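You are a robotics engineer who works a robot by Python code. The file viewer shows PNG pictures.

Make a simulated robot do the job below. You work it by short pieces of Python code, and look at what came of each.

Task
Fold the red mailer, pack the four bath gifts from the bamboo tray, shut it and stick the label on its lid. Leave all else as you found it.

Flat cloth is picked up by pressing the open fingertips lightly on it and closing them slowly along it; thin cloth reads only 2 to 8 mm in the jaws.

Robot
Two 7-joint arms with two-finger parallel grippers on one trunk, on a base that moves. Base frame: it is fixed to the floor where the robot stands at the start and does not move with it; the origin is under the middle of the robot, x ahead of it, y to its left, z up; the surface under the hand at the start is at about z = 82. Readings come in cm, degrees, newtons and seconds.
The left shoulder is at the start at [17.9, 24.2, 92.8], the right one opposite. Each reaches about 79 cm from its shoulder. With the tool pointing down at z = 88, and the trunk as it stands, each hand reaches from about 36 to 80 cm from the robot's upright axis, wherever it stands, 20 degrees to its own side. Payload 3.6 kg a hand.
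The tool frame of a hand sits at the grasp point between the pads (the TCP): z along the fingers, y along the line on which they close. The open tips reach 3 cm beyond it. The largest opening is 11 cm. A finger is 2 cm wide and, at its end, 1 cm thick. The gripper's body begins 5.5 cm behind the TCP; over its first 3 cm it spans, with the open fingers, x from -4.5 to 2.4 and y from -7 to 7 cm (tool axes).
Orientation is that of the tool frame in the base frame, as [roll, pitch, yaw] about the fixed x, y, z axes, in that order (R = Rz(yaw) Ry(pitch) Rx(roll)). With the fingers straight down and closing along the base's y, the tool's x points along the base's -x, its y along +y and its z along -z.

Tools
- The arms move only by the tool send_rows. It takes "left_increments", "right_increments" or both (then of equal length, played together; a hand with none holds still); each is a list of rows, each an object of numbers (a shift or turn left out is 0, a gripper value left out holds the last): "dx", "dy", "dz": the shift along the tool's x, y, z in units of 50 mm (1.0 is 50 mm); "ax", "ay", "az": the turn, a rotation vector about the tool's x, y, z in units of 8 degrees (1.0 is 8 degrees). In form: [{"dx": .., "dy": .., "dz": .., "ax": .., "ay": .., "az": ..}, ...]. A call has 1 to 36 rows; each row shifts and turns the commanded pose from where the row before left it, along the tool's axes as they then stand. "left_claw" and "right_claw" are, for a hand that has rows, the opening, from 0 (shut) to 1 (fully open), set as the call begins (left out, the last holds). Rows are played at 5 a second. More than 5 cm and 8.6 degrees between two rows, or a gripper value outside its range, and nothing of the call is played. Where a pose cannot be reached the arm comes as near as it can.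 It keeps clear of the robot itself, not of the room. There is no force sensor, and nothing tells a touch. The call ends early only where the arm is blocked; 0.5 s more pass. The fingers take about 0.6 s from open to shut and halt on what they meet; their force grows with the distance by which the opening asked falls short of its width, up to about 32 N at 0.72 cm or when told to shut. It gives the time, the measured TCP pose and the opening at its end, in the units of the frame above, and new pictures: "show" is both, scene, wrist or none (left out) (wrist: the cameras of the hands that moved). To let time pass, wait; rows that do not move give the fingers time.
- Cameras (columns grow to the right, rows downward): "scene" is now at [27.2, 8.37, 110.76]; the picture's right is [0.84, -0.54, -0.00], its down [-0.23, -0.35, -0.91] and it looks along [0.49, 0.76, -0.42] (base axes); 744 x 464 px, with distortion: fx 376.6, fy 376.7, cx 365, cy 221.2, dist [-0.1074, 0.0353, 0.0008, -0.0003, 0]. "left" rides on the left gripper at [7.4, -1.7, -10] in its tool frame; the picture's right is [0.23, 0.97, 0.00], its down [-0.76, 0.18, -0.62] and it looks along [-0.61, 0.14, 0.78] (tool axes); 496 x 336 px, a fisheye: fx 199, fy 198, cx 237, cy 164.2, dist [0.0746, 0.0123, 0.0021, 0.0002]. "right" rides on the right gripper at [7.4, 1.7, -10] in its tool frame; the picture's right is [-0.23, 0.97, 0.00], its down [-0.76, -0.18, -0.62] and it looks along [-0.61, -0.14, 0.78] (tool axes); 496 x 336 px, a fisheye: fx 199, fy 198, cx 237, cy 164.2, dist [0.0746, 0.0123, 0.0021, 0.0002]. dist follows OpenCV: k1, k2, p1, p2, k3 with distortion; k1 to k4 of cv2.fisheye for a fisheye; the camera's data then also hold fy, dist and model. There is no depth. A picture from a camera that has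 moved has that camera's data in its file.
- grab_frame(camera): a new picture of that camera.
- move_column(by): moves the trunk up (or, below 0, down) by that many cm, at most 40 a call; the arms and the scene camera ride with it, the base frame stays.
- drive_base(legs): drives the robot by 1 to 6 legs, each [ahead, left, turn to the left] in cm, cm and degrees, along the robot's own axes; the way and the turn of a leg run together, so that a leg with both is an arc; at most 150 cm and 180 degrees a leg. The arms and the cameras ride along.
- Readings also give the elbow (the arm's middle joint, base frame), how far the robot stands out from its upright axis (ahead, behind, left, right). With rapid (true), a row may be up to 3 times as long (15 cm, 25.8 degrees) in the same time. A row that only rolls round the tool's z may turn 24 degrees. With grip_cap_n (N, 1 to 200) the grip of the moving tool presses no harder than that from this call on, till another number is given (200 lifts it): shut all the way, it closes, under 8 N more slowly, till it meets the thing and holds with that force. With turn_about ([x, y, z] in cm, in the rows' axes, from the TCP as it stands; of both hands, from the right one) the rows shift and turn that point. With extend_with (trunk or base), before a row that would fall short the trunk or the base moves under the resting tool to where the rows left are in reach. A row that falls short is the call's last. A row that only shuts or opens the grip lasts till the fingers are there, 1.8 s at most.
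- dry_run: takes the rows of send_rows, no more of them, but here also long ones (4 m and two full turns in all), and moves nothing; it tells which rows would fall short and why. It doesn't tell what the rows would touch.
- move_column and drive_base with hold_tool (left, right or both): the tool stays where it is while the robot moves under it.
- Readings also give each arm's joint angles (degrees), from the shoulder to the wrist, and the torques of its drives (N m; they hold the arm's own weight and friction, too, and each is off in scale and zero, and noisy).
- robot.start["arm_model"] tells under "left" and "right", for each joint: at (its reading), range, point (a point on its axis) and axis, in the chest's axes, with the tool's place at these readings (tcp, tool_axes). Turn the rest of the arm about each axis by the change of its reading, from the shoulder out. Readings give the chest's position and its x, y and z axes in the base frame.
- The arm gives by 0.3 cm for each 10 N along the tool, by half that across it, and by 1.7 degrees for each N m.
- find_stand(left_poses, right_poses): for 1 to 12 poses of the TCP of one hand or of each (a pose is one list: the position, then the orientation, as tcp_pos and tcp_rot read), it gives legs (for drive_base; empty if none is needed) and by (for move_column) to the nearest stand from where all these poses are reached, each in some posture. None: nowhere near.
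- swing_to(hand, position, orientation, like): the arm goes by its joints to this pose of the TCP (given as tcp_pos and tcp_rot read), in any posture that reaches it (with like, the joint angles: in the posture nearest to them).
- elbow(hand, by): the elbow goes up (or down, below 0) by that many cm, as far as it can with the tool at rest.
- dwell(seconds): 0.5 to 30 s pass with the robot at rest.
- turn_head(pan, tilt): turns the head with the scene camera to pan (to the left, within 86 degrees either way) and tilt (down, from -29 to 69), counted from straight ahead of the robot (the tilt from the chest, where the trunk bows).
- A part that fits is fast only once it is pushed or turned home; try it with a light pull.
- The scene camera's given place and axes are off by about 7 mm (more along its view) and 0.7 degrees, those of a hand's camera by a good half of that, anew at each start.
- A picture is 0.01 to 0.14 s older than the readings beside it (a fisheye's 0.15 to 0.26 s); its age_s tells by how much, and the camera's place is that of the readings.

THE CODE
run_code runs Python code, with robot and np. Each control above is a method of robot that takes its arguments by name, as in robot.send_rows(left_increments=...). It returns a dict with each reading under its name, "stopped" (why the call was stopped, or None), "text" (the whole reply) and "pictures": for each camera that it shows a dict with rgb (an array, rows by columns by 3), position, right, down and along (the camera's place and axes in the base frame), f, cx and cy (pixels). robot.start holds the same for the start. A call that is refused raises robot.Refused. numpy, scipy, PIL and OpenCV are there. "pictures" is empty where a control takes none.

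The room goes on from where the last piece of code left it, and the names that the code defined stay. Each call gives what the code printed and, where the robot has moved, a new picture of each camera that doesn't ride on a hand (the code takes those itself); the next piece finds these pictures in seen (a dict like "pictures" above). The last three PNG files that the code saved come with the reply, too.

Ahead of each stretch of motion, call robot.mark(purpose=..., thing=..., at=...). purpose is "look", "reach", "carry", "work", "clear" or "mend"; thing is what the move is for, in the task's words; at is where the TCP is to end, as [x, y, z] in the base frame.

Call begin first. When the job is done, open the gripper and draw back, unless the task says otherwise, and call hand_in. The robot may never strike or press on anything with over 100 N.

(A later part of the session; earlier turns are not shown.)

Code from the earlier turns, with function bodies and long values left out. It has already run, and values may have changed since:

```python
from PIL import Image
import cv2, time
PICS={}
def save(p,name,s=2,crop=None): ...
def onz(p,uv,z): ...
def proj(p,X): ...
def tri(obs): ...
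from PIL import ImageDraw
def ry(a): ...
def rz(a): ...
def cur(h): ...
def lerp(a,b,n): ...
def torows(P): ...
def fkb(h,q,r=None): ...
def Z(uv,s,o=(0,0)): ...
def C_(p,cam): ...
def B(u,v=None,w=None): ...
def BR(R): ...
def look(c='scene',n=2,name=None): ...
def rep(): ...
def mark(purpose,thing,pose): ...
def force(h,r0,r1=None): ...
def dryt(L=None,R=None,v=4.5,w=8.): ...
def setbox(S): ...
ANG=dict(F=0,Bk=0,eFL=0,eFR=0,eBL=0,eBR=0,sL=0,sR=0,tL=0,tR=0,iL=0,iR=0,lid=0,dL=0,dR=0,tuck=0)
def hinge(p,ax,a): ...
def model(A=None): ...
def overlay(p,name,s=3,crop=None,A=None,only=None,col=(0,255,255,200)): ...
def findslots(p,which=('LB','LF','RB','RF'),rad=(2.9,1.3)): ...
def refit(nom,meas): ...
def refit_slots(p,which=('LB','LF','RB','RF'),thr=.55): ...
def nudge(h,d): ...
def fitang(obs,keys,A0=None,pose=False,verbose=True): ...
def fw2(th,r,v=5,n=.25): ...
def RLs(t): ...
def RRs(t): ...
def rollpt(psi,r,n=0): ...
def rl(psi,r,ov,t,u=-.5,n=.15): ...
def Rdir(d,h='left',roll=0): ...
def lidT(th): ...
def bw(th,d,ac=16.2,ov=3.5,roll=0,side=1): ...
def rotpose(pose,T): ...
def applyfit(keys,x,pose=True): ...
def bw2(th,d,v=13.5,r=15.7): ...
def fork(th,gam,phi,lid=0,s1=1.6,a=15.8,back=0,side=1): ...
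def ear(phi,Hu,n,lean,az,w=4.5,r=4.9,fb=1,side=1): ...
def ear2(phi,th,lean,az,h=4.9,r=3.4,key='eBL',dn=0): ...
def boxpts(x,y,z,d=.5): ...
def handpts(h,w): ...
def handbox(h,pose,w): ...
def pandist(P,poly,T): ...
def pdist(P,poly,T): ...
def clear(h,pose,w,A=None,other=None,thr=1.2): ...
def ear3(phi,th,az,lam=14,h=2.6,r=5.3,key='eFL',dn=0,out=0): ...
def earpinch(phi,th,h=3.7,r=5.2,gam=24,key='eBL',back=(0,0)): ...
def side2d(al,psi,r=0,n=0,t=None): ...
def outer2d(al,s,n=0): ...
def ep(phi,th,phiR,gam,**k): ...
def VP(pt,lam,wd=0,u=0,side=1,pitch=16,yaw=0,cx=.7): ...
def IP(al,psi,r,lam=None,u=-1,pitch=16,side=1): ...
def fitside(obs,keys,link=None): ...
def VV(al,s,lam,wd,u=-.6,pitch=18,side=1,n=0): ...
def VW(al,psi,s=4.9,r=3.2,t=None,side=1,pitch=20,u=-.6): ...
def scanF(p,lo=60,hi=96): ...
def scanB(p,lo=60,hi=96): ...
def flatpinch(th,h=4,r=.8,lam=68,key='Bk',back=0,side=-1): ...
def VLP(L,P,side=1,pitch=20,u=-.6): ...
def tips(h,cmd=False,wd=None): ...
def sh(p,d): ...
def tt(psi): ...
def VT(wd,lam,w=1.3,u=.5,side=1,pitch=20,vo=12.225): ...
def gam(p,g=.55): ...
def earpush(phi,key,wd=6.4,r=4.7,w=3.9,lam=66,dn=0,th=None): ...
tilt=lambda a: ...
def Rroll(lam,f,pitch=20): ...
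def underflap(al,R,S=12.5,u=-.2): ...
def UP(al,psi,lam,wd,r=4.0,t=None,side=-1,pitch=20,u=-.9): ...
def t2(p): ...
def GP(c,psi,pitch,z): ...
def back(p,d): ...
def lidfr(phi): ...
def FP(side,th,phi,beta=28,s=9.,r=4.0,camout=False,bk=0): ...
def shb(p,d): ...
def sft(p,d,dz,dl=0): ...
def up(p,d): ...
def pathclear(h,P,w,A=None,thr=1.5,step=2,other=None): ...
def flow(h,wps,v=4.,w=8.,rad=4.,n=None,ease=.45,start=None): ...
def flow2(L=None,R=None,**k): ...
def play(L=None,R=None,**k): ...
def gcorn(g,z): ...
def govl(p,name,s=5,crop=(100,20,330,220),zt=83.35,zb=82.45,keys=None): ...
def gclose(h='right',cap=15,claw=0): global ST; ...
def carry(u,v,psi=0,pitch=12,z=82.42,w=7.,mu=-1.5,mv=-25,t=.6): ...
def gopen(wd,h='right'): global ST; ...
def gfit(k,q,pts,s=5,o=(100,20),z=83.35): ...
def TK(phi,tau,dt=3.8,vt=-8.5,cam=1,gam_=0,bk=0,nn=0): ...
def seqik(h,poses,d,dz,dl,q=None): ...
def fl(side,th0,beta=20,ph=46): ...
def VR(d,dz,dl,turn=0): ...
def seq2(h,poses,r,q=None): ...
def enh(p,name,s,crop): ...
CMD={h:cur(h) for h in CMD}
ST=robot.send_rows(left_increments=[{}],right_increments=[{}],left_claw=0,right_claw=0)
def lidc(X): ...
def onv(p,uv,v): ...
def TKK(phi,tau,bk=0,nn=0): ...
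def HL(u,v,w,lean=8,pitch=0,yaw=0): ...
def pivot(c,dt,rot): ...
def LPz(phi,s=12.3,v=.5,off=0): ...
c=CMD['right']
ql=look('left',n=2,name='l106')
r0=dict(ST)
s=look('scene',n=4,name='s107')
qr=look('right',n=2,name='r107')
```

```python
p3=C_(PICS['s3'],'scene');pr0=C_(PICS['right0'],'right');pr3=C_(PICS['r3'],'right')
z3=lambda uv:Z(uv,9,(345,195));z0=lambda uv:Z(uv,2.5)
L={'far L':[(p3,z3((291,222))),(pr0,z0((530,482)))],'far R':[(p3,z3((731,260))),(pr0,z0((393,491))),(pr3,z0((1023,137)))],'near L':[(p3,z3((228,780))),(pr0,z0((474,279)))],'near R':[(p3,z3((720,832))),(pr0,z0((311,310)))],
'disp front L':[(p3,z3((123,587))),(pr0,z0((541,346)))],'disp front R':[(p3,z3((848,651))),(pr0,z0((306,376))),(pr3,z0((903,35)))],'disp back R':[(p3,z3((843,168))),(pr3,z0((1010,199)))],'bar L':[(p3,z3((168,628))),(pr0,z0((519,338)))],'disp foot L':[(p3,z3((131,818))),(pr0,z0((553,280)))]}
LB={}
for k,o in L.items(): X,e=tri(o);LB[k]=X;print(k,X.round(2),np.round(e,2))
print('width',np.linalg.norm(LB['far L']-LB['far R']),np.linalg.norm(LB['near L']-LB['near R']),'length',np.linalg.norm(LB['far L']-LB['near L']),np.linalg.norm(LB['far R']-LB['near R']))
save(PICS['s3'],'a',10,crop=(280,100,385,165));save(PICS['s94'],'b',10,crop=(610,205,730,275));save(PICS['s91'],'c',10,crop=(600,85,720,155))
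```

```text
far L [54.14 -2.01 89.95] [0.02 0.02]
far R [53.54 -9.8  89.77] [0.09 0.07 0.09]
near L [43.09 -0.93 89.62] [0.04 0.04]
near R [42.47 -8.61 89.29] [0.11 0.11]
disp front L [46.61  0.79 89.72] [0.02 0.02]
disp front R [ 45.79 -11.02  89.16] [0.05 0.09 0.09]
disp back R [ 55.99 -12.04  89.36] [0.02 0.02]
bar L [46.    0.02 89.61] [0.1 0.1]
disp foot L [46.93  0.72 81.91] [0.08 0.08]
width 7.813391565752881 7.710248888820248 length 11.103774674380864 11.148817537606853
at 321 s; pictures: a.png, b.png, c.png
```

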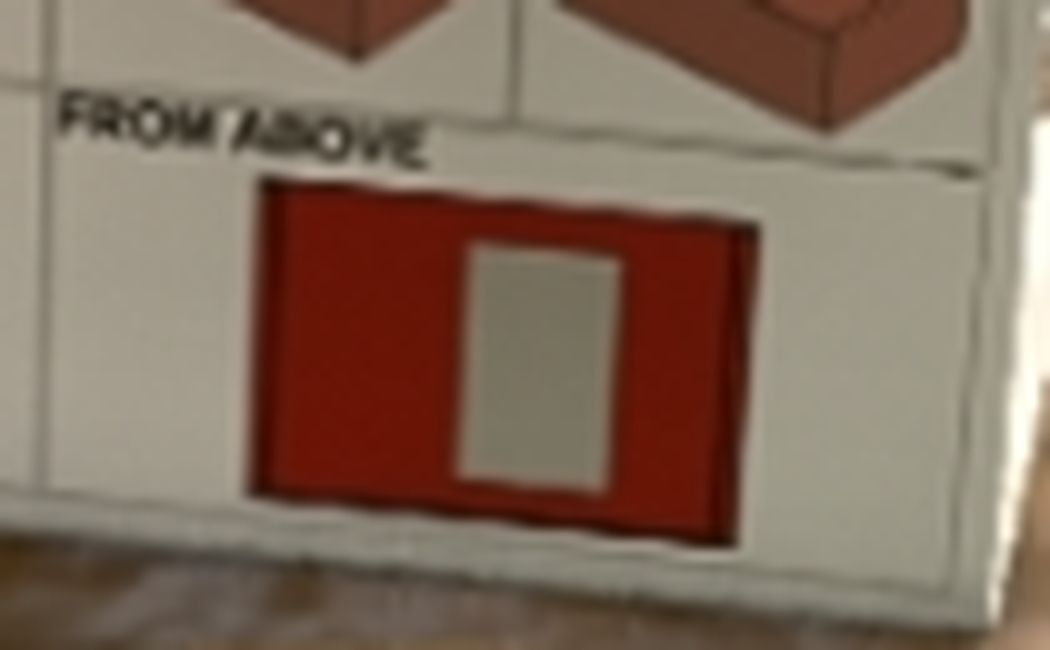

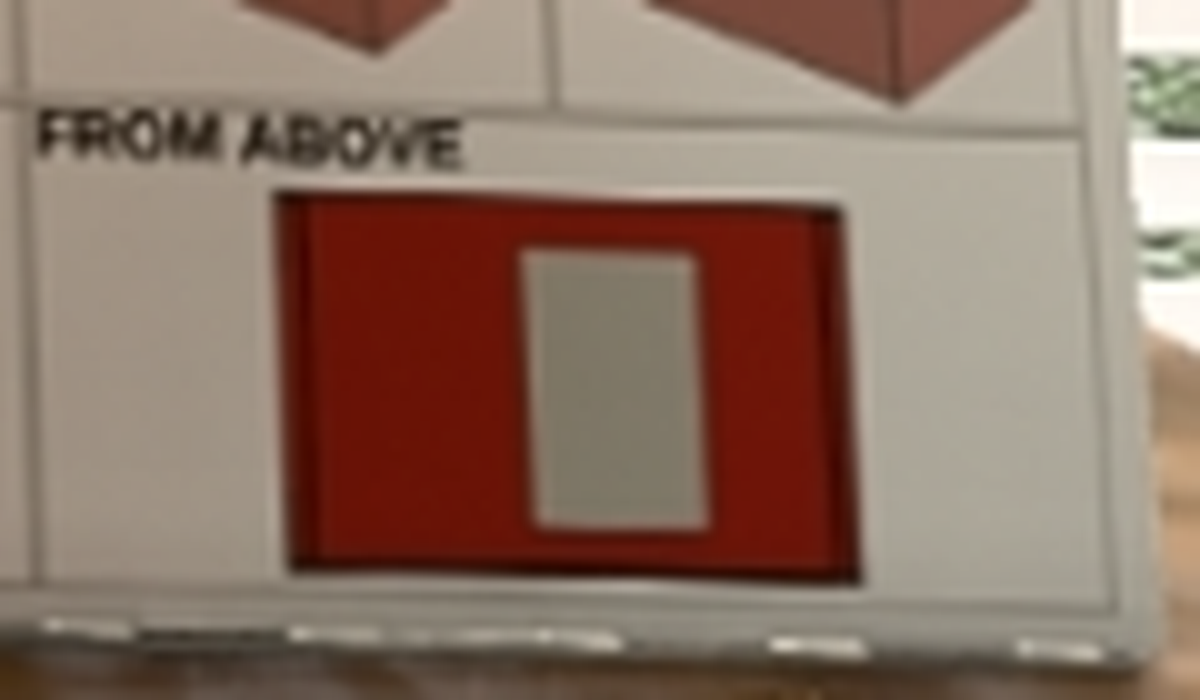

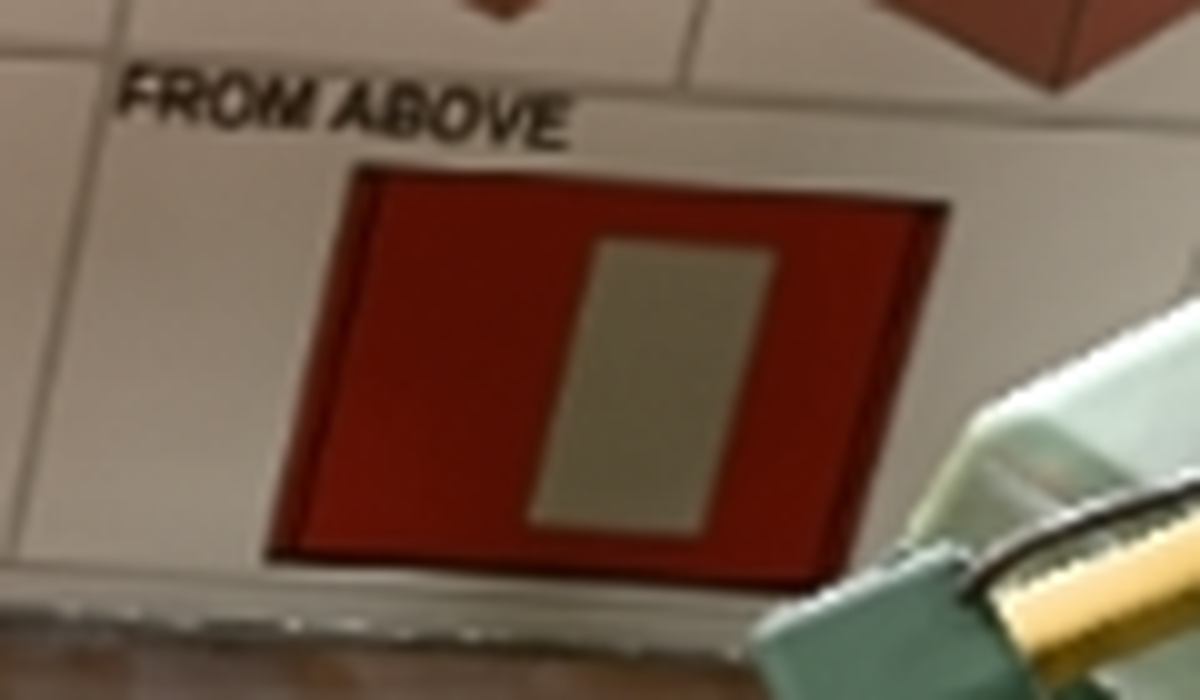

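```python
for bx,lb in (([(272,190),(845,205),(864,587),(288,573)],[(519,249),(696,256),(710,529),(535,528)]),([(258,177),(762,224),(737,549),(247,495)],[(469,241),(625,259),(608,494),(455,477)])):
    Hh=cv2.getPerspectiveTransform(np.float32(bx),np.float32([(7.85,12.25),(7.85,-12.25),(-7.85,-12.25),(-7.85,12.25)]))
    X=cv2.perspectiveTransform(np.float32([lb]),Hh)[0];print(X.round(2).tolist(),X.mean(0).round(2))
# label frame: origin at the middle of its near edge, x along it, y left, z up
LAB=dict(o=np.array([42.75,-4.78,89.55]),yaw=-5.7)
def LG(o,Rl,psi,cam,dep=1.5,lat=0.,bk=0):
    z=rz(psi)@np.array([1,0,0.]);y=np.array([0,0,cam*1.]);R=Rl@np.c_[np.cross(y,z),y,z]
    tip=o+Rl@np.array([dep,lat,0]);return (tip-R[:,2]*(3+bk),R)
def onbox(al,lift=0):
    Rl=BR(ry(al));far=B(5.6,-1.8,7.6+lift);return far-Rl[:,0]*11.2,Rl
qn=np.array(ST['right_joint angles'])
for psi in (0,-20,-35,-50):
  for cam in (1,-1):
    pk=[LG(LAB['o'],rz(LAB['yaw']),psi,cam,bk=b) for b in (5,0)];pl_=[LG(*onbox(8),psi,cam,bk=b) for b in (0,4)]
    path=lerp(CMD['right'],pk[0],4)+[pk[1]]+lerp(pk[1],pl_[0],3)+[pl_[1]]
    E,Q=seq2('right',path,ST);print(psi,cam,'cam side',(pk[0][1][:,0]).round(1),E,Q[4],Q[-2])
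```

```text
[[5.679999828338623, 1.809999942779541], [5.579999923706055, -5.75], [-5.630000114440918, -5.800000190734863], [-5.760000228881836, 1.659999966621399]] [-0.03 -2.02]
[[5.739999771118164, 1.7200000286102295], [5.599999904632568, -5.869999885559082], [-5.829999923706055, -5.789999961853027], [-5.809999942779541, 1.7999999523162842]] [-0.08 -2.03]
0 1 cam side [0.1 1.  0. ] [0.  0.  0.  0.  0.  0.  5.6 0.  0. ] [ 169.  122. -123.   80.  -58.   46. -172.] [  75.    2.  -72.  127.   34. -154. -148.]
0 -1 cam side [-0.1 -1.   0. ] [0.  0.  0.  0.  0.  0.  6.  2.3 2.7] [ 52. 110. -74.  80.  52.  58. -66.] [ 147.   -7. -125.  130.  164.  136. -172.]
-20 1 cam side [0.4 0.9 0. ] [0.  0.  0.  0.  0.  0.1 2.  0.  0. ] [ 59. 114. -76. 100. -59. -43. -82.] [  64.  -14.  -66.  111.    9. -158. -157.]
-20 -1 cam side [-0.4 -0.9  0. ] [0.  0.  0.  0.  0.  0.1 2.  6.2 6.9] [  53.  115.  -73.  100.   99.   47. -103.] [ 145.  -16. -126.  121.  164.  150. -172.]
-35 1 cam side [0.7 0.8 0. ] [0.  0.  0.  0.6 1.2 7.8 0.  1.1 2.6] [ 170.  130. -128.  108. -164.   31.  -63.] [ 148.  -23. -121.   98. -164.  148.  -10.]
-35 -1 cam side [-0.7 -0.8  0. ] [ 0.   0.   0.   0.   0.   0.6  6.9 18.8 20.7] [  27.  120.  -55.  109.  127.   65. -126.] [ -49.  147.   69.  141.  164.  108. -172.]
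-50 1 cam side [0.8 0.6 0. ] [ 0.   0.   0.   5.4  5.3 12.1  0.   3.5  5.4] [ 170.  128. -126.  109. -164.   40.  -66.] [ 146.  -23. -120.   89. -164.  156.  -20.]
-50 -1 cam side [-0.8 -0.6  0. ] [0. 0. 0. 0. 0. 0. 0. 3. 5.] [ 15.  38.  41. 113.   9. -55. -39.] [  62.  -23.  -60.   88.   -6. -164.   31.]
at 321 s; pictures: none, as the robot has not moved
```

```python
def onbox2(al,psi,lift=0,u0=0,v0=-2.0):
    "label pose on the lid, tipped al degrees about its far edge"
    Rl=BR(ry(al));far=B(u0+5.7,v0,7.62+lift);return far-Rl[:,0]*11.4,Rl
res=[]
for dl,d in ((-28,0),(-35,0),(-35,5),(-42,0),(-42,5),(-35,-4)):
  r=VR(d,0,dl);o=rz(-6.3)@np.array([-d,dl,0])
  for psi in (25,45,65):
    for cam in (1,-1):
      lat=-2.0
      pk=[LG(LAB['o'],rz(LAB['yaw']),psi,cam,lat=lat,bk=b) for b in (5,0)];pl_=[LG(*onbox2(8,psi),psi,cam,lat=lat,bk=b) for b in (0,4)]
      c0=up((CMD['right'][0]+o,CMD['right'][1]),4)
      path=lerp(c0,pk[0],4)+[pk[1]]+lerp(pk[1],pl_[0],4)+[pl_[1]]
      E,Q=seq2('right',path,r)
      if E.max()<.3: print(dl,d,psi,cam,Q[4],Q[-2],'min|q6|',np.abs(Q[:,5]).min(),'max q4',Q[:,3].max(),'elb',fkb('right',Q[4],r)[2][3].round(),fkb('right',Q[-2],r)[2][3].round())
```

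```text
-35 5 45 -1 [ 52. 100. -53. 107.  19.  49. -51.] [100. -20. -87.  73.  13. -61.  12.] min|q6| 2.0 max q4 134.0 elb [  1. -20. 101.] [33. 21. 92.]
at 321 s; pictures: none, as the robot has not moved
```

```python
for dl,d in ((-28,0),(-35,-4),(-35,0)):
  r=VR(d,0,dl);o=rz(-6.3)@np.array([-d,dl,0])
  for psi in (45,65,90):
    for cam in (1,-1):
      lat=-2.0
      pk=[LG(LAB['o'],rz(LAB['yaw']),psi,cam,lat=lat,bk=b) for b in (5,0)];pl_=[LG(*onbox2(8,psi),psi,cam,lat=lat,bk=b) for b in (0,4)]
      c0=up((CMD['right'][0]+o,CMD['right'][1]),4)
      path=lerp(c0,pk[0],4)+[pk[1]]+lerp(pk[1],pl_[0],4)+[pl_[1]]
      E,Q=seq2('right',path,r)
      print(dl,d,psi,cam,E[[3,4,6,8,9]],Q[4],Q[-2])
```

```text
-28 0 45 1 [1.5 0.3 0.5 6.8 7.1] [  18.   40.   47.  101.  -90.   94. -172.] [  43.  -23.  -41.   97. -164.   39. -118.]
-28 0 45 -1 [0.  0.  0.5 0.  0. ] [ 58. 107. -67. 100.  13.  69. -56.] [ 95.  -8. -85. 100.  17. -78.  14.]
-28 0 65 1 [5.8 4.3 0.  1.3 1.5] [  26.   45.   40.   93.  -90.  106. -172.] [  61.  -13.  -49.   98. -164.   49.  -96.]
-28 0 65 -1 [0.  0.  0.  1.3 1.5] [ 47.  94. -46.  79. -18.  96. -49.] [  61.  -13.  -49.   98. -164.   49.   83.]
-28 0 90 1 [11.   9.2  0.   0.   0. ] [  37.   46.   31.   83.  -90.  121. -172.] [  87.    2.  -71.   84.  -80.   22. -129.]
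-28 0 90 -1 [2. 0. 0. 0. 0.] [ 90.  71. -73.  49. -68. 150. -71.] [ 94.   4. -80.  84. -56.  13.  40.]
-35 -4 45 1 [0.  0.  2.9 8.6 8.8] [   6.   34.   50.  120.  -85.   83. -164.] [  54.  -23.  -51.   88. -164.   35. -102.]
-35 -4 45 -1 [0.  0.  2.9 1.3 0.7] [ 64. 115. -75. 120.  22.  58. -65.] [ 124.  -23. -107.   91.  164.   77. -172.]
-35 -4 65 1 [3.3 1.8 0.  2.7 3.1] [  21.   38.   43.  107.  -90.  107. -172.] [  59.  -23.  -52.   88. -164.   43. -100.]
-35 -4 65 -1 [0.  0.  0.  2.7 3.1] [ 58. 104. -63. 103.  -5.  81. -54.] [  59.  -23.  -52.   88. -164.   43.   80.]
-35 -4 90 1 [8.  6.2 0.  0.  0. ] [  32.   41.   33.   97.  -90.  122. -172.] [105.  -7. -95.  79. -98.  -6. -77.]
-35 -4 90 -1 [0. 0. 0. 0. 0.] [ 58.  84. -45.  82. -43. 116. -48.] [ 99.  -7. -88.  79. -59.   2.  52.]
-35 0 45 1 [0.  0.  1.1 7.6 8. ] [  12.   39.   42.  115.  -85.   78. -163.] [  64.  -23.  -51.   80. -164.   37.  -95.]
-35 0 45 -1 [ 0.   0.   0.  24.8 22.2] [ 60. 108. -67. 115.  23.  54. -60.] [ -66.  147.   82.  125.  164.   27. -171.]
-35 0 65 1 [3.3 2.  0.  1.6 2. ] [  26.   41.   36.  102.  -90.  103. -172.] [  64.  -23.  -51.   82. -164.   41.  -96.]
-35 0 65 -1 [0.  0.  0.  1.6 2. ] [ 50.  97. -50.  96.  -8.  79. -47.] [  64.  -23.  -51.   82. -164.   41.   84.]
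-35 0 90 1 [8.5 6.7 0.  0.  0. ] [  38.   43.   26.   92.  -90.  118. -172.] [ 113.  -10. -105.   68. -113.  -19.  -44.]
-35 0 90 -1 [0. 0. 0. 0. 0.] [ 74.  76. -57.  72. -48. 119. -47.] [ 97.  -9. -83.  68. -37.  13.  21.]
at 321 s; pictures: none, as the robot has not moved
```

```python
def labpath(psi=90,al=11.5):
    Rl=rz(LAB['yaw']);k=dict(dep=1.3,lat=-1.6)
    g=LG(LAB['o'],Rl,psi,-1,**k);pre=LG(LAB['o'],Rl,psi,-1,bk=4.5,**k)
    pl=LG(*onbox2(al,psi),psi,-1,**k)
    return g,pre,pl
for dl,d in ((-29,-3),(-32,-3),(-35,-3),(-32,-7),(-35,-7)):
    o=rz(-6.3)@np.array([-d,dl,0]);g,pre,pl=labpath()
    W=[up(pre,10),pre,g,up(g,9)]+lerp(up(g,9),up(pl,6),4)+[up(pl,2),pl,back(pl,5),up(back(pl,12),5)]
    Wn=[(p[0]-o,p[1]) for p in W]
    t=robot.dry_run(right_increments=torows([CMD['right']]+Wn))['text']
    E,Q=seq2('right',lerp(CMD['right'],Wn[0],3)[:-1]+Wn,ST)
    print(dl,d,t[:200]);print('   ',E.max(),Q[3],Q[4],Q[-3])
```

```text
-29 -3 right hand would fall short: row 8, 9, 10, 11, 12 (row 8: the arm would meet the other arm; short by 13.8 cm and 2.0 degrees; the last pose is in reach with the trunk moved by 5.0 cm; with extend_with
    0.2 [ 99.  76. -90.  48. -74. 164. -88.] [ 76.  80. -61.  64. -57. 136. -61.] [101.   3. -88.  89. -51.   2.  50.]
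-32 -3 right hand would fall short: row 8, 9, 10, 11, 12 (row 8: the arm would meet the other arm; short by 16.6 cm and 3.0 degrees; the last pose is in reach with the trunk moved by 5.0 cm; with extend_with
    0.0 [ 79.  78. -64.  59. -62. 144. -66.] [ 67.  81. -52.  73. -49. 125. -53.] [100.  -2. -87.  83. -54.   3.  52.]
-35 -3 right hand would fall short: row 7, 8, 9, 10, 11, 12 (row 7: the arm would meet the other arm; short by 1.8 cm and 0.0 degrees; the last pose is in reach with the trunk moved by 10.0 cm; with extend_w
    0.0 [ 71.  80. -56.  69. -53. 130. -56.] [ 61.  82. -47.  81. -44. 115. -47.] [ 99.  -8. -86.  76. -53.   5.  48.]
-32 -7 every row is in reach
    0.0 [ 56.  86. -46.  69. -56. 139. -66.] [ 34.  90. -28.  82. -42. 122. -58.] [  84.   -4.  -72.   92. -123.   22.   94.]
-35 -7 every row is in reach
    0.0 [ 36.  89. -28.  78. -47. 127. -60.] [ 42.  92. -37.  89. -36. 113. -55.] [  86.   -9.  -74.   85. -122.   18.   95.]
at 321 s; pictures: scene
```

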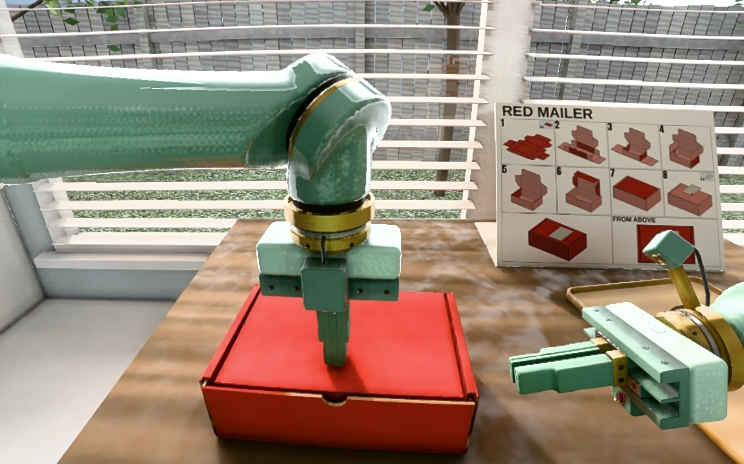

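```python
DL,DD=-33.5,-5
o=rz(-6.3)@np.array([-DD,DL,0]);g,pre,pl=labpath()
hovR=up(pre,11);hovR=(hovR[0]-o,hovR[1])
hovL=HL(4.8,-2.0,14,lean=0)
mR=up(lerp(CMD['right'],hovR,10)[2],4)
FL,FR=flow2([up(CMD['left'],2.5),hovL],[mR,hovR],v=3.6,w=8,rad=4,ease=.4)
E,Q=seq2('right',FR[1::2],ST);print(E)
print([fkb('right',q)[2][[3,5]].round().tolist() for q in Q])
t=dryt(FL,FR,4.95,8.55);print(t);assert 'every row' in t[1]
mark('reach','label on its dispenser',hovR)
play(FL,FR,rc=2.4/11)
print(ST['right_elbow'],ST['left_elbow'],ST['stands out'])
s=look('scene',n=4,name='s108');save(gam(s),'a',4.5,crop=(185,250,505,464))
ql=look('left',n=3,name='l108');save(gam(ql),'b',2.5)
qr=look('right',n=3,name='r108');save(qr,'c',2.5)
```

```text
[0. 0. 0. 0. 0. 0.]
[[[21.0, 16.0, 92.0], [47.0, 27.0, 98.0]], [[19.0, 15.0, 94.0], [46.0, 21.0, 101.0]], [[16.0, 14.0, 96.0], [44.0, 15.0, 102.0]], [[14.0, 14.0, 97.0], [43.0, 9.0, 101.0]], [[14.0, 14.0, 97.0], [41.0, 4.0, 101.0]], [[15.0, 14.0, 97.0], [40.0, 1.0, 101.0]]]
(12, 'every row is in reach')
  left tip [ 4.88 -2.09 13.7 ] err [ 0.09 -0.09 -0.3 ] [-0.   0.3  0.2] w 0.0 q [ 142   -9 -114   37  -92  122   -3] tq [11.84  2.41  5.16 -4.04 -0.08 -0.18  0.15]
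  right tip [-10.51 -45.92  18.2 ] err [-0.08 -0.16 -0.15] [-0.   0.2 -0.1] w 2.37 q [ 73  86 -42  72 -53 134 -41] tq [ 7.22 10.69  6.5  -0.42  0.74  0.56  0.08]
[14.18, 14.25, 96.84] [44.33, 83.22, 112.44] [75.0, 30.4, 30.2, 70.9]
at 324 s; pictures: scene, a.png, b.png, c.png
```

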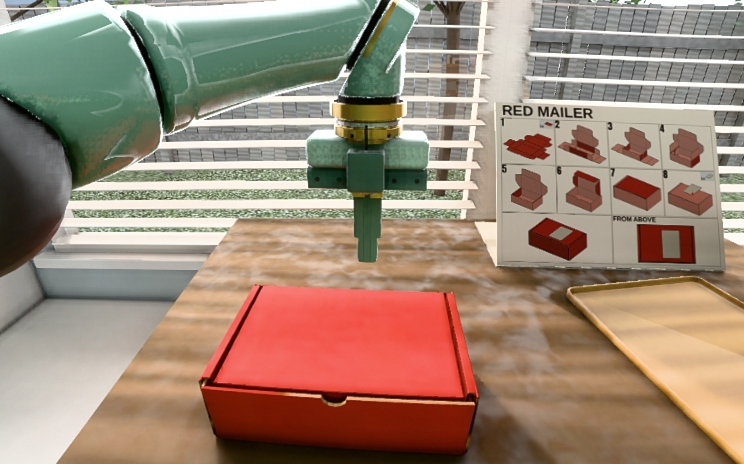

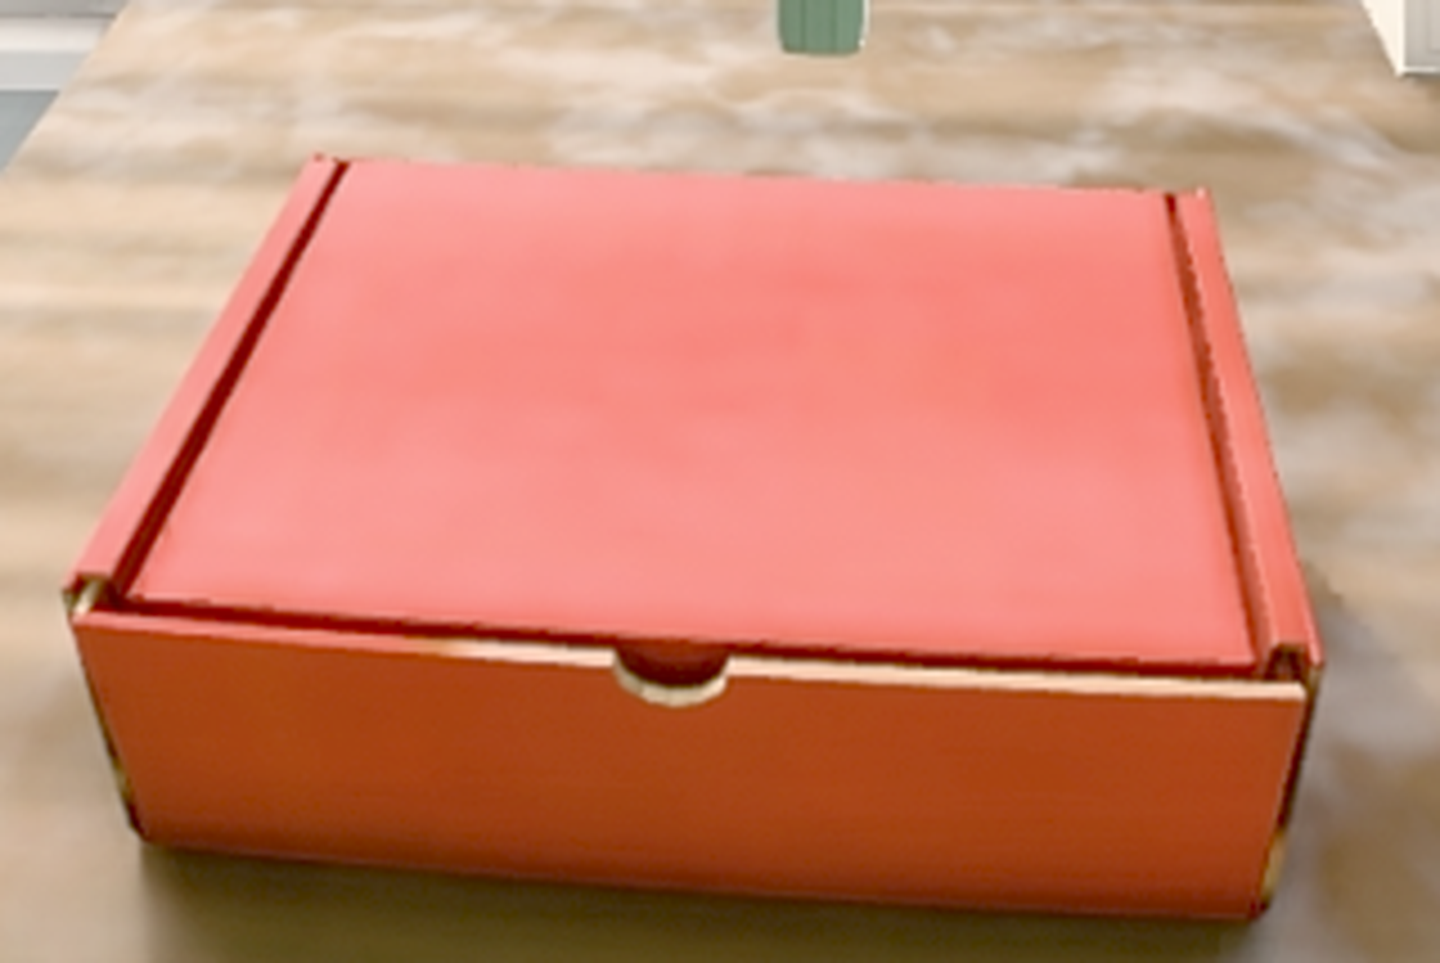

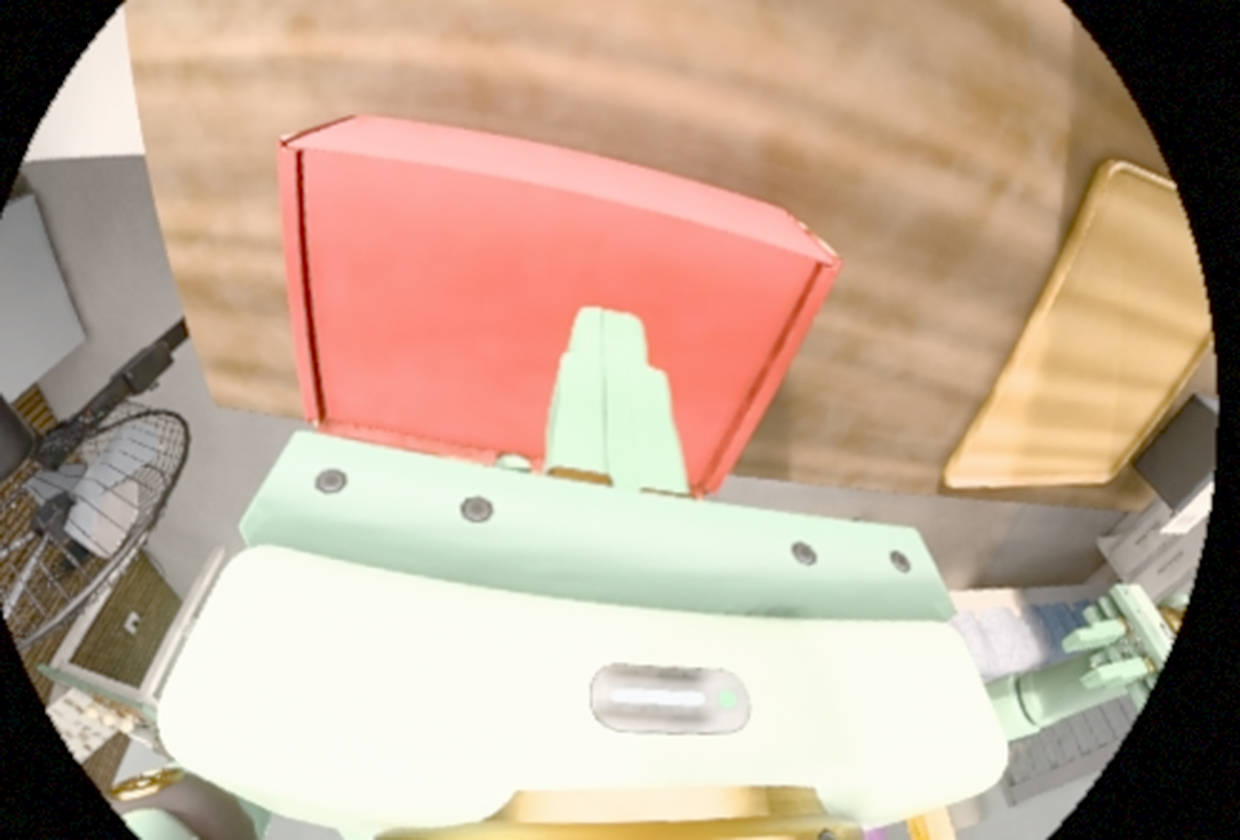

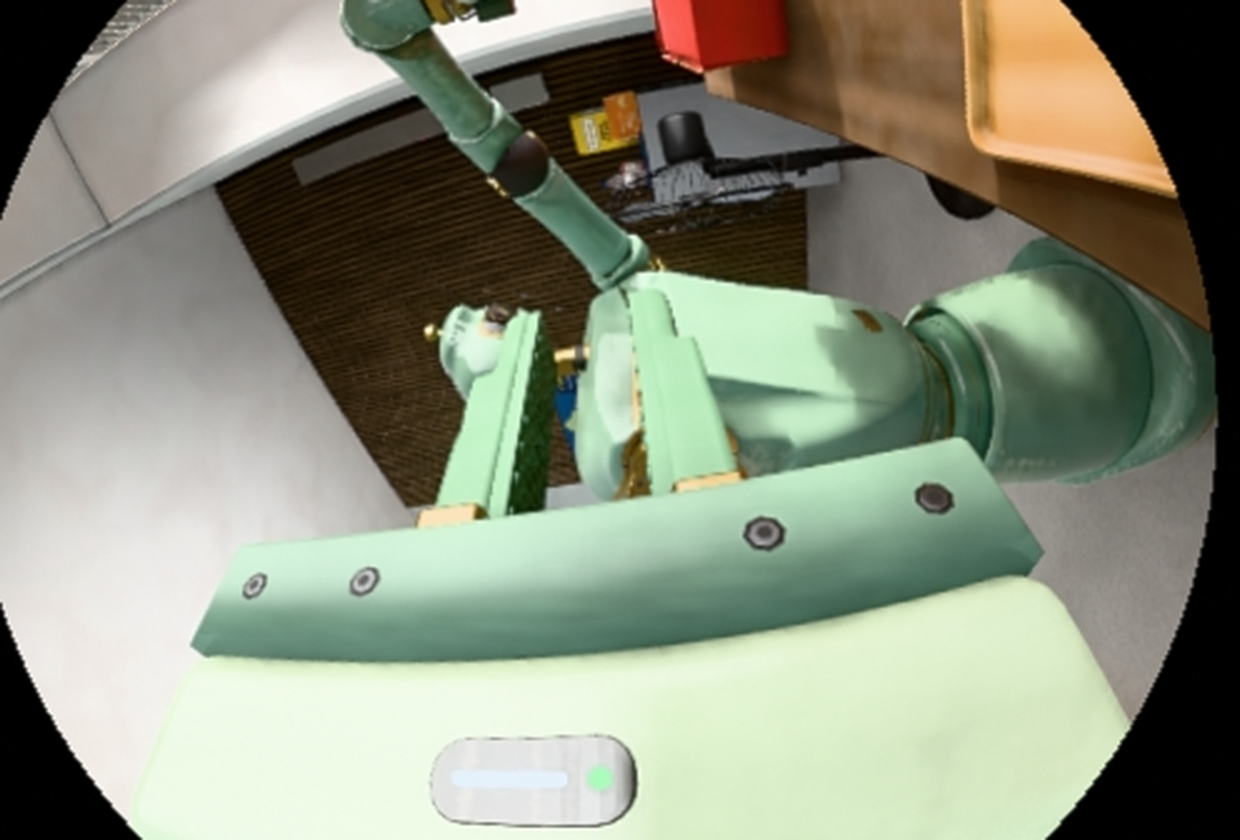

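```python
mark('reach','label on its dispenser',up(pre,11))
ST=robot.drive_base(legs=[[-DD,DL,0]],hold_tool='left');print(ST['stopped'],ST['robot x, y, heading'])
CMD={h:cur(h) for h in CMD};rep()
robot.mark(purpose='look',thing='label on its dispenser',at=[float(x) for x in CMD['right'][0]])
ST=robot.turn_head(pan=-42,tilt=26)
s=look('scene',n=4,name='s109');qr=look('right',n=3,name='r109');save(qr,'c',2.5)
print(proj(s,[LB[k] for k in ('far L','far R','near L','near R')]),CMD['right'][0],up(pre,11)[0])
```

```text
None [1.32, 37.43, -6.1]
  left tip [ 4.97 -1.78 13.7 ] err [0. 0. 0.] [0. 0. 0.] w 0.0 q [ 157   44 -123   81 -100  118  -14] tq [10.   -4.03  9.06 -3.67 -0.01 -0.07  0.11]
  right tip [ -3.8  -78.82  18.25] err [0. 0. 0.] [0. 0. 0.] w 2.37 q [ 73  86 -42  72 -53 134 -41] tq [ 6.73 10.93  6.23 -0.21  0.77  0.47  0.12]
[[358.73 264.65]
 [400.43 244.76]
 [427.63 309.23]
 [467.55 282.71]] [ 42.92 -13.81 100.46] [ 43.14 -13.96 100.55]
at 333 s; pictures: scene, c.png
```

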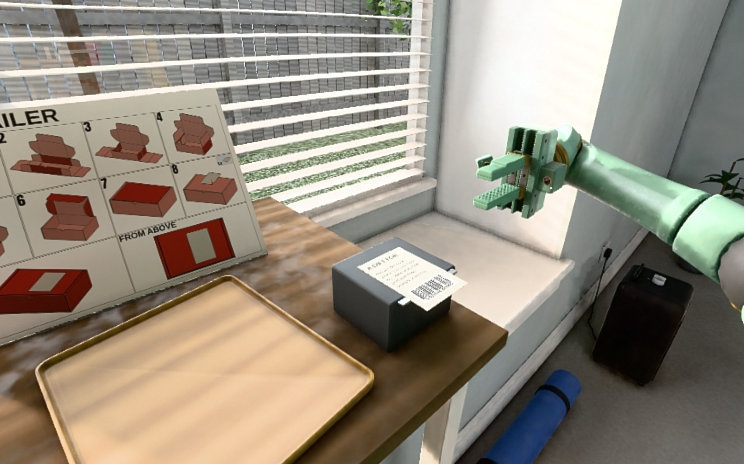

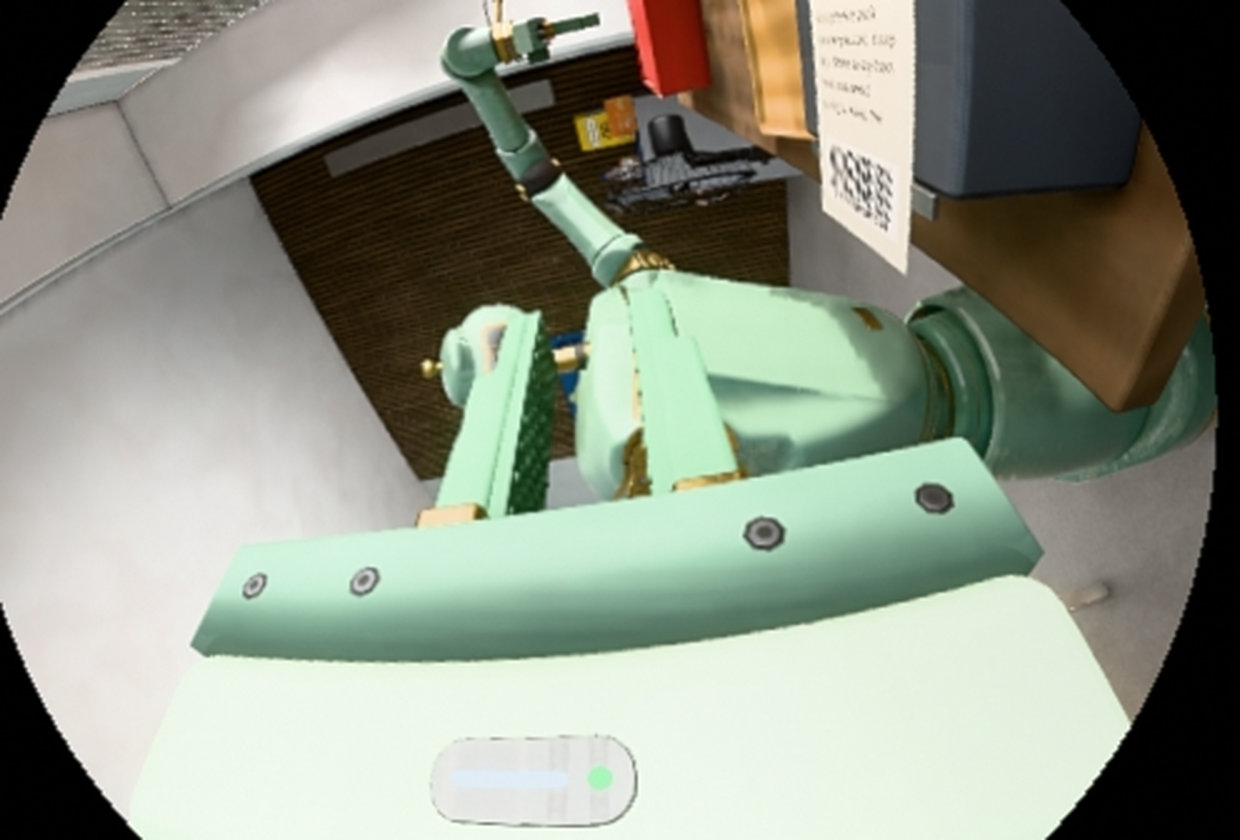

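```python
save(s,'a',8,crop=(325,225,480,355));save(qr,'b',8,crop=(300,0,420,130))
```

```text
at 333 s; pictures: a.png, b.png
```

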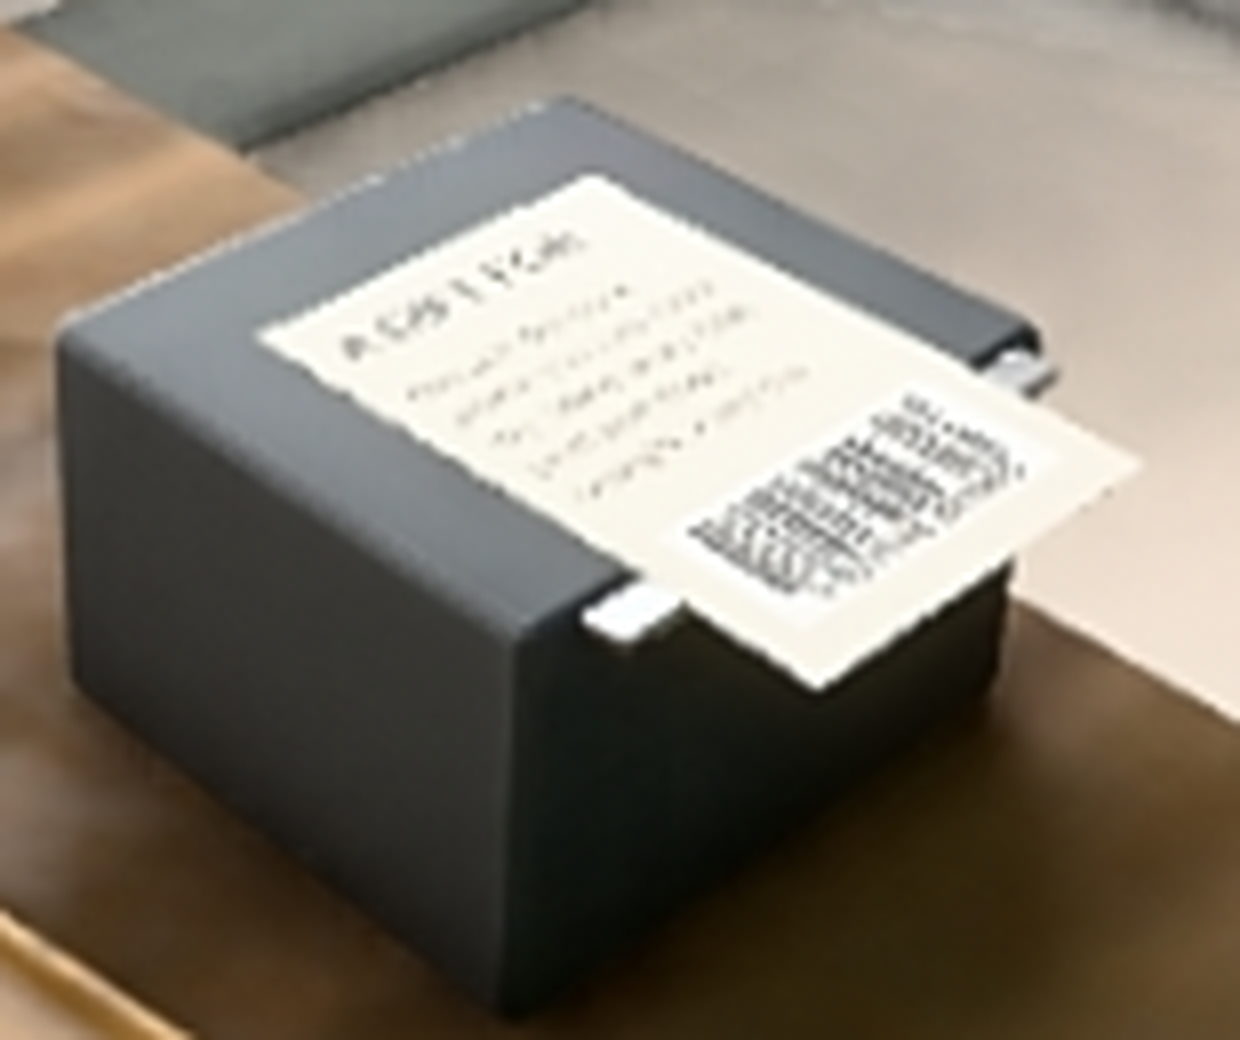

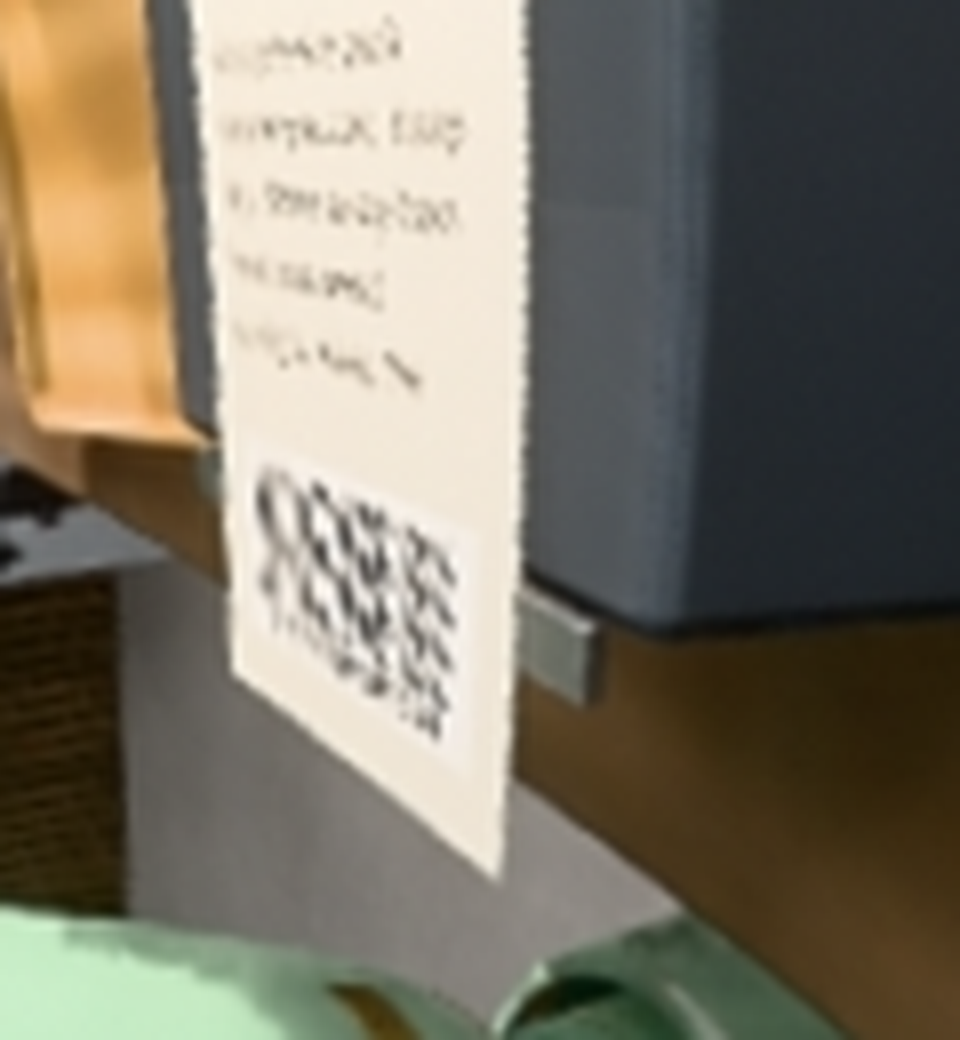

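```python
zs=lambda uv:Z(uv,8,(325,225));zr=lambda uv:Z(uv,8,(300,0))
for k,o_ in {'near L':[(s,zs((818,690))),(qr,zr((232,672)))],'near R':[(s,zs((1143,462))),(qr,zr((501,884)))],'bar R front':[(s,zs((1055,368))),(qr,zr((585,708)))],'far L':[(s,zs((254,333))),L['far L'][0],L['far L'][1]],'far R':[(s,zs((591,172))),L['far R'][0],L['far R'][2]]}.items():
    X,e=tri(o_);print(k,X.round(2),np.round(e,2));LB[k]=X
for k,uv in (('near L',(232,672)),('near R',(501,884))): print(k,onz(qr,zr(uv),89.5)[0].round(2))
for k,uv in (('near L',(818,690)),('near R',(1143,462)),('far L',(254,333)),('far R',(591,172))): print(k,'scene',onz(s,zs(uv),89.5)[0].round(2))
```

```text
near L [43.15 -0.86 89.43] [0.02 0.02]
near R [42.38 -8.56 89.4 ] [0.09 0.09]
bar R front [44.69 -9.95 89.35] [0.09 0.09]
far L [54.55 -2.09 89.51] [0.05 0.06 0.1 ]
far R [53.8  -9.73 89.5 ] [0.02 0.07 0.06]
near L [43.21 -1.03 89.5 ]
near R [42.38 -8.77 89.5 ]
near L scene [43.09 -0.78 89.5 ]
near R scene [42.4  -8.39 89.5 ]
far L scene [54.6  -2.06 89.5 ]
far R scene [53.81 -9.7  89.5 ]
at 333 s; pictures: none, as the robot has not moved
```

```python
LAB=dict(o=np.array([42.77,-4.77,89.45]),yaw=-5.8);KL=dict(dep=1.05,lat=-1.5)
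g=LG(LAB['o'],rz(LAB['yaw']),90,-1,**KL);pre=LG(LAB['o'],rz(LAB['yaw']),90,-1,bk=4.2,**KL)
mark('reach','label on its dispenser',pre)
play(None,flow('right',[pre],v=3,ease=.25))
qr=look('right',n=3,name='r110')
def lovl(p,name,P,s=4,crop=None):
    im=Image.fromarray(p['rgb']);crop=crop or (0,0,im.width,im.height);im=im.crop(crop);im=im.resize((int(im.width*s),int(im.height*s)),Image.LANCZOS);d=ImageDraw.Draw(im,'RGBA')
    pts=np.concatenate([np.linspace(a,b,8) for a,b in zip(P,np.roll(P,-1,0))]);uv=(proj(p,pts)+.5-crop[:2])*s;d.line([tuple(x) for x in uv],fill=(255,0,255,200),width=1);im.save(name+'.png')
def lcorn(o,Rl): return np.array([o+Rl@np.array(x) for x in ((0,3.85,0),(0,-3.85,0),(11.45,-3.85,0),(11.45,3.85,0))])
lovl(qr,'a',lcorn(LAB['o'],rz(LAB['yaw'])),crop=(110,0,390,230));print(ST['right_elbow'])
```

```text
left tip [ 4.96 -1.79 13.72] err [-0.01 -0.01  0.02] [0. 0. 0.] w 0.0 q [ 157   44 -123   81 -100  118  -14] tq [ 9.55 -4.42  8.95 -3.72 -0.02 -0.13  0.13]
  right tip [ -3.85 -78.49   7.3 ] err [-0.02  0.05  0.06] [-0.1  0.1  0. ] w 2.37 q [ 61  84 -48  70 -54 133 -60] tq [ 6.79 13.17  6.13 -0.4   0.79  0.62  0.15]
[15.74, -19.44, 94.84]
at 335 s; pictures: scene, a.png
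```

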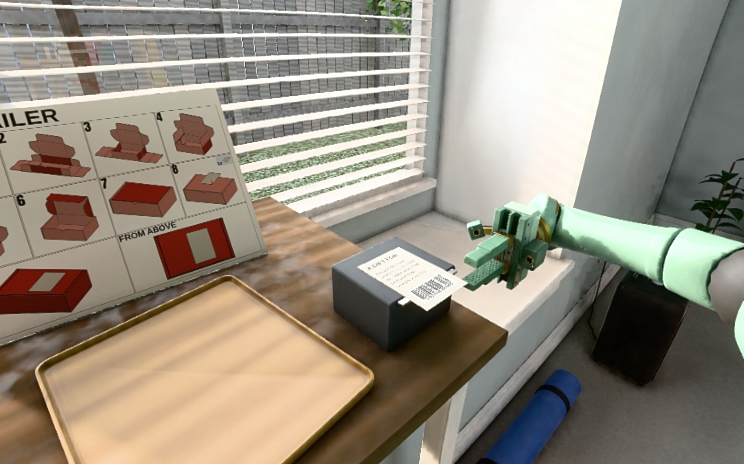

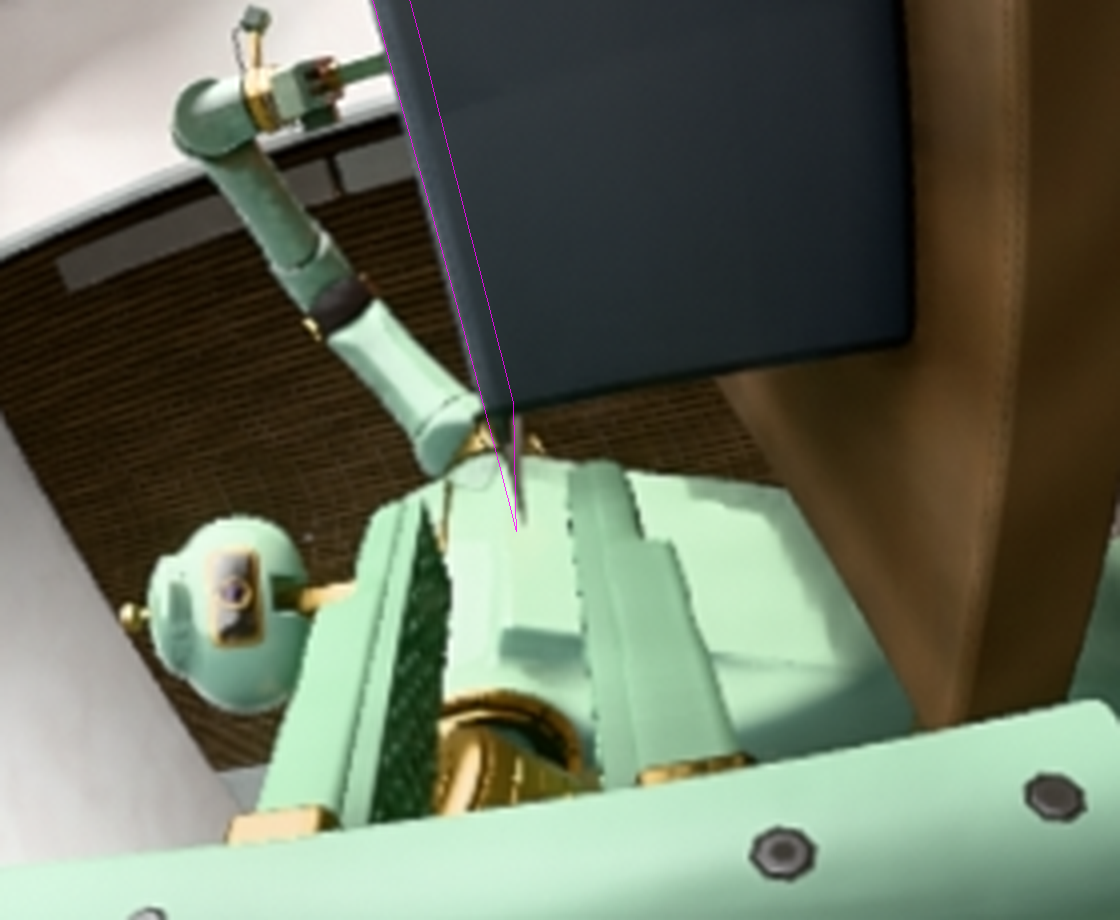

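```python
LAB['o'][2]=89.36
g=LG(LAB['o'],rz(LAB['yaw']),90,-1,**KL)
mark('reach','label on its dispenser',g)
play(None,flow('right',[g],v=1.8,ease=.3))
r0=dict(ST)
ST=robot.send_rows(right_increments=[{}],right_claw=0);rep();print(force('right',r0))
qr=look('right',n=3,name='r111');lovl(qr,'a',lcorn(LAB['o'],rz(LAB['yaw'])),crop=(110,0,390,230))
s=look('scene',n=3,name='s111');save(s,'b',6,crop=(325,205,535,355))
```

```text
left tip [ 4.96 -1.79 13.72] err [-0.01 -0.01  0.02] [0. 0. 0.] w 0.0 q [ 157   44 -123   81 -100  118  -14] tq [ 9.6  -3.94  9.05 -3.73 -0.01 -0.1   0.12]
  right tip [ -4.04 -74.32   7.09] err [ 0.07  0.02 -0.06] [-0.1  0.2  0. ] w 2.37 q [ 58  87 -49  82 -42 119 -53] tq [ 6.15 13.37  6.22 -0.91  0.77  0.69  0.07]
  left tip [ 4.97 -1.77 13.7 ] err [-0.    0.01  0.  ] [0. 0. 0.] w 0.0 q [ 157   44 -123   81 -100  118  -14] tq [ 9.35 -4.01  8.95 -3.51  0.02 -0.12  0.13]
  right tip [ -4.09 -74.27   7.3 ] err [0.02 0.08 0.13] [ 0.1 -0.2  0.1] w 0.0 q [ 58  87 -49  82 -42 119 -53] tq [ 4.6  12.88  4.68 -0.46 -0.14  0.31  0.18]
[ 2.79 -0.66  4.29]
at 337 s; pictures: scene, a.png, b.png
```

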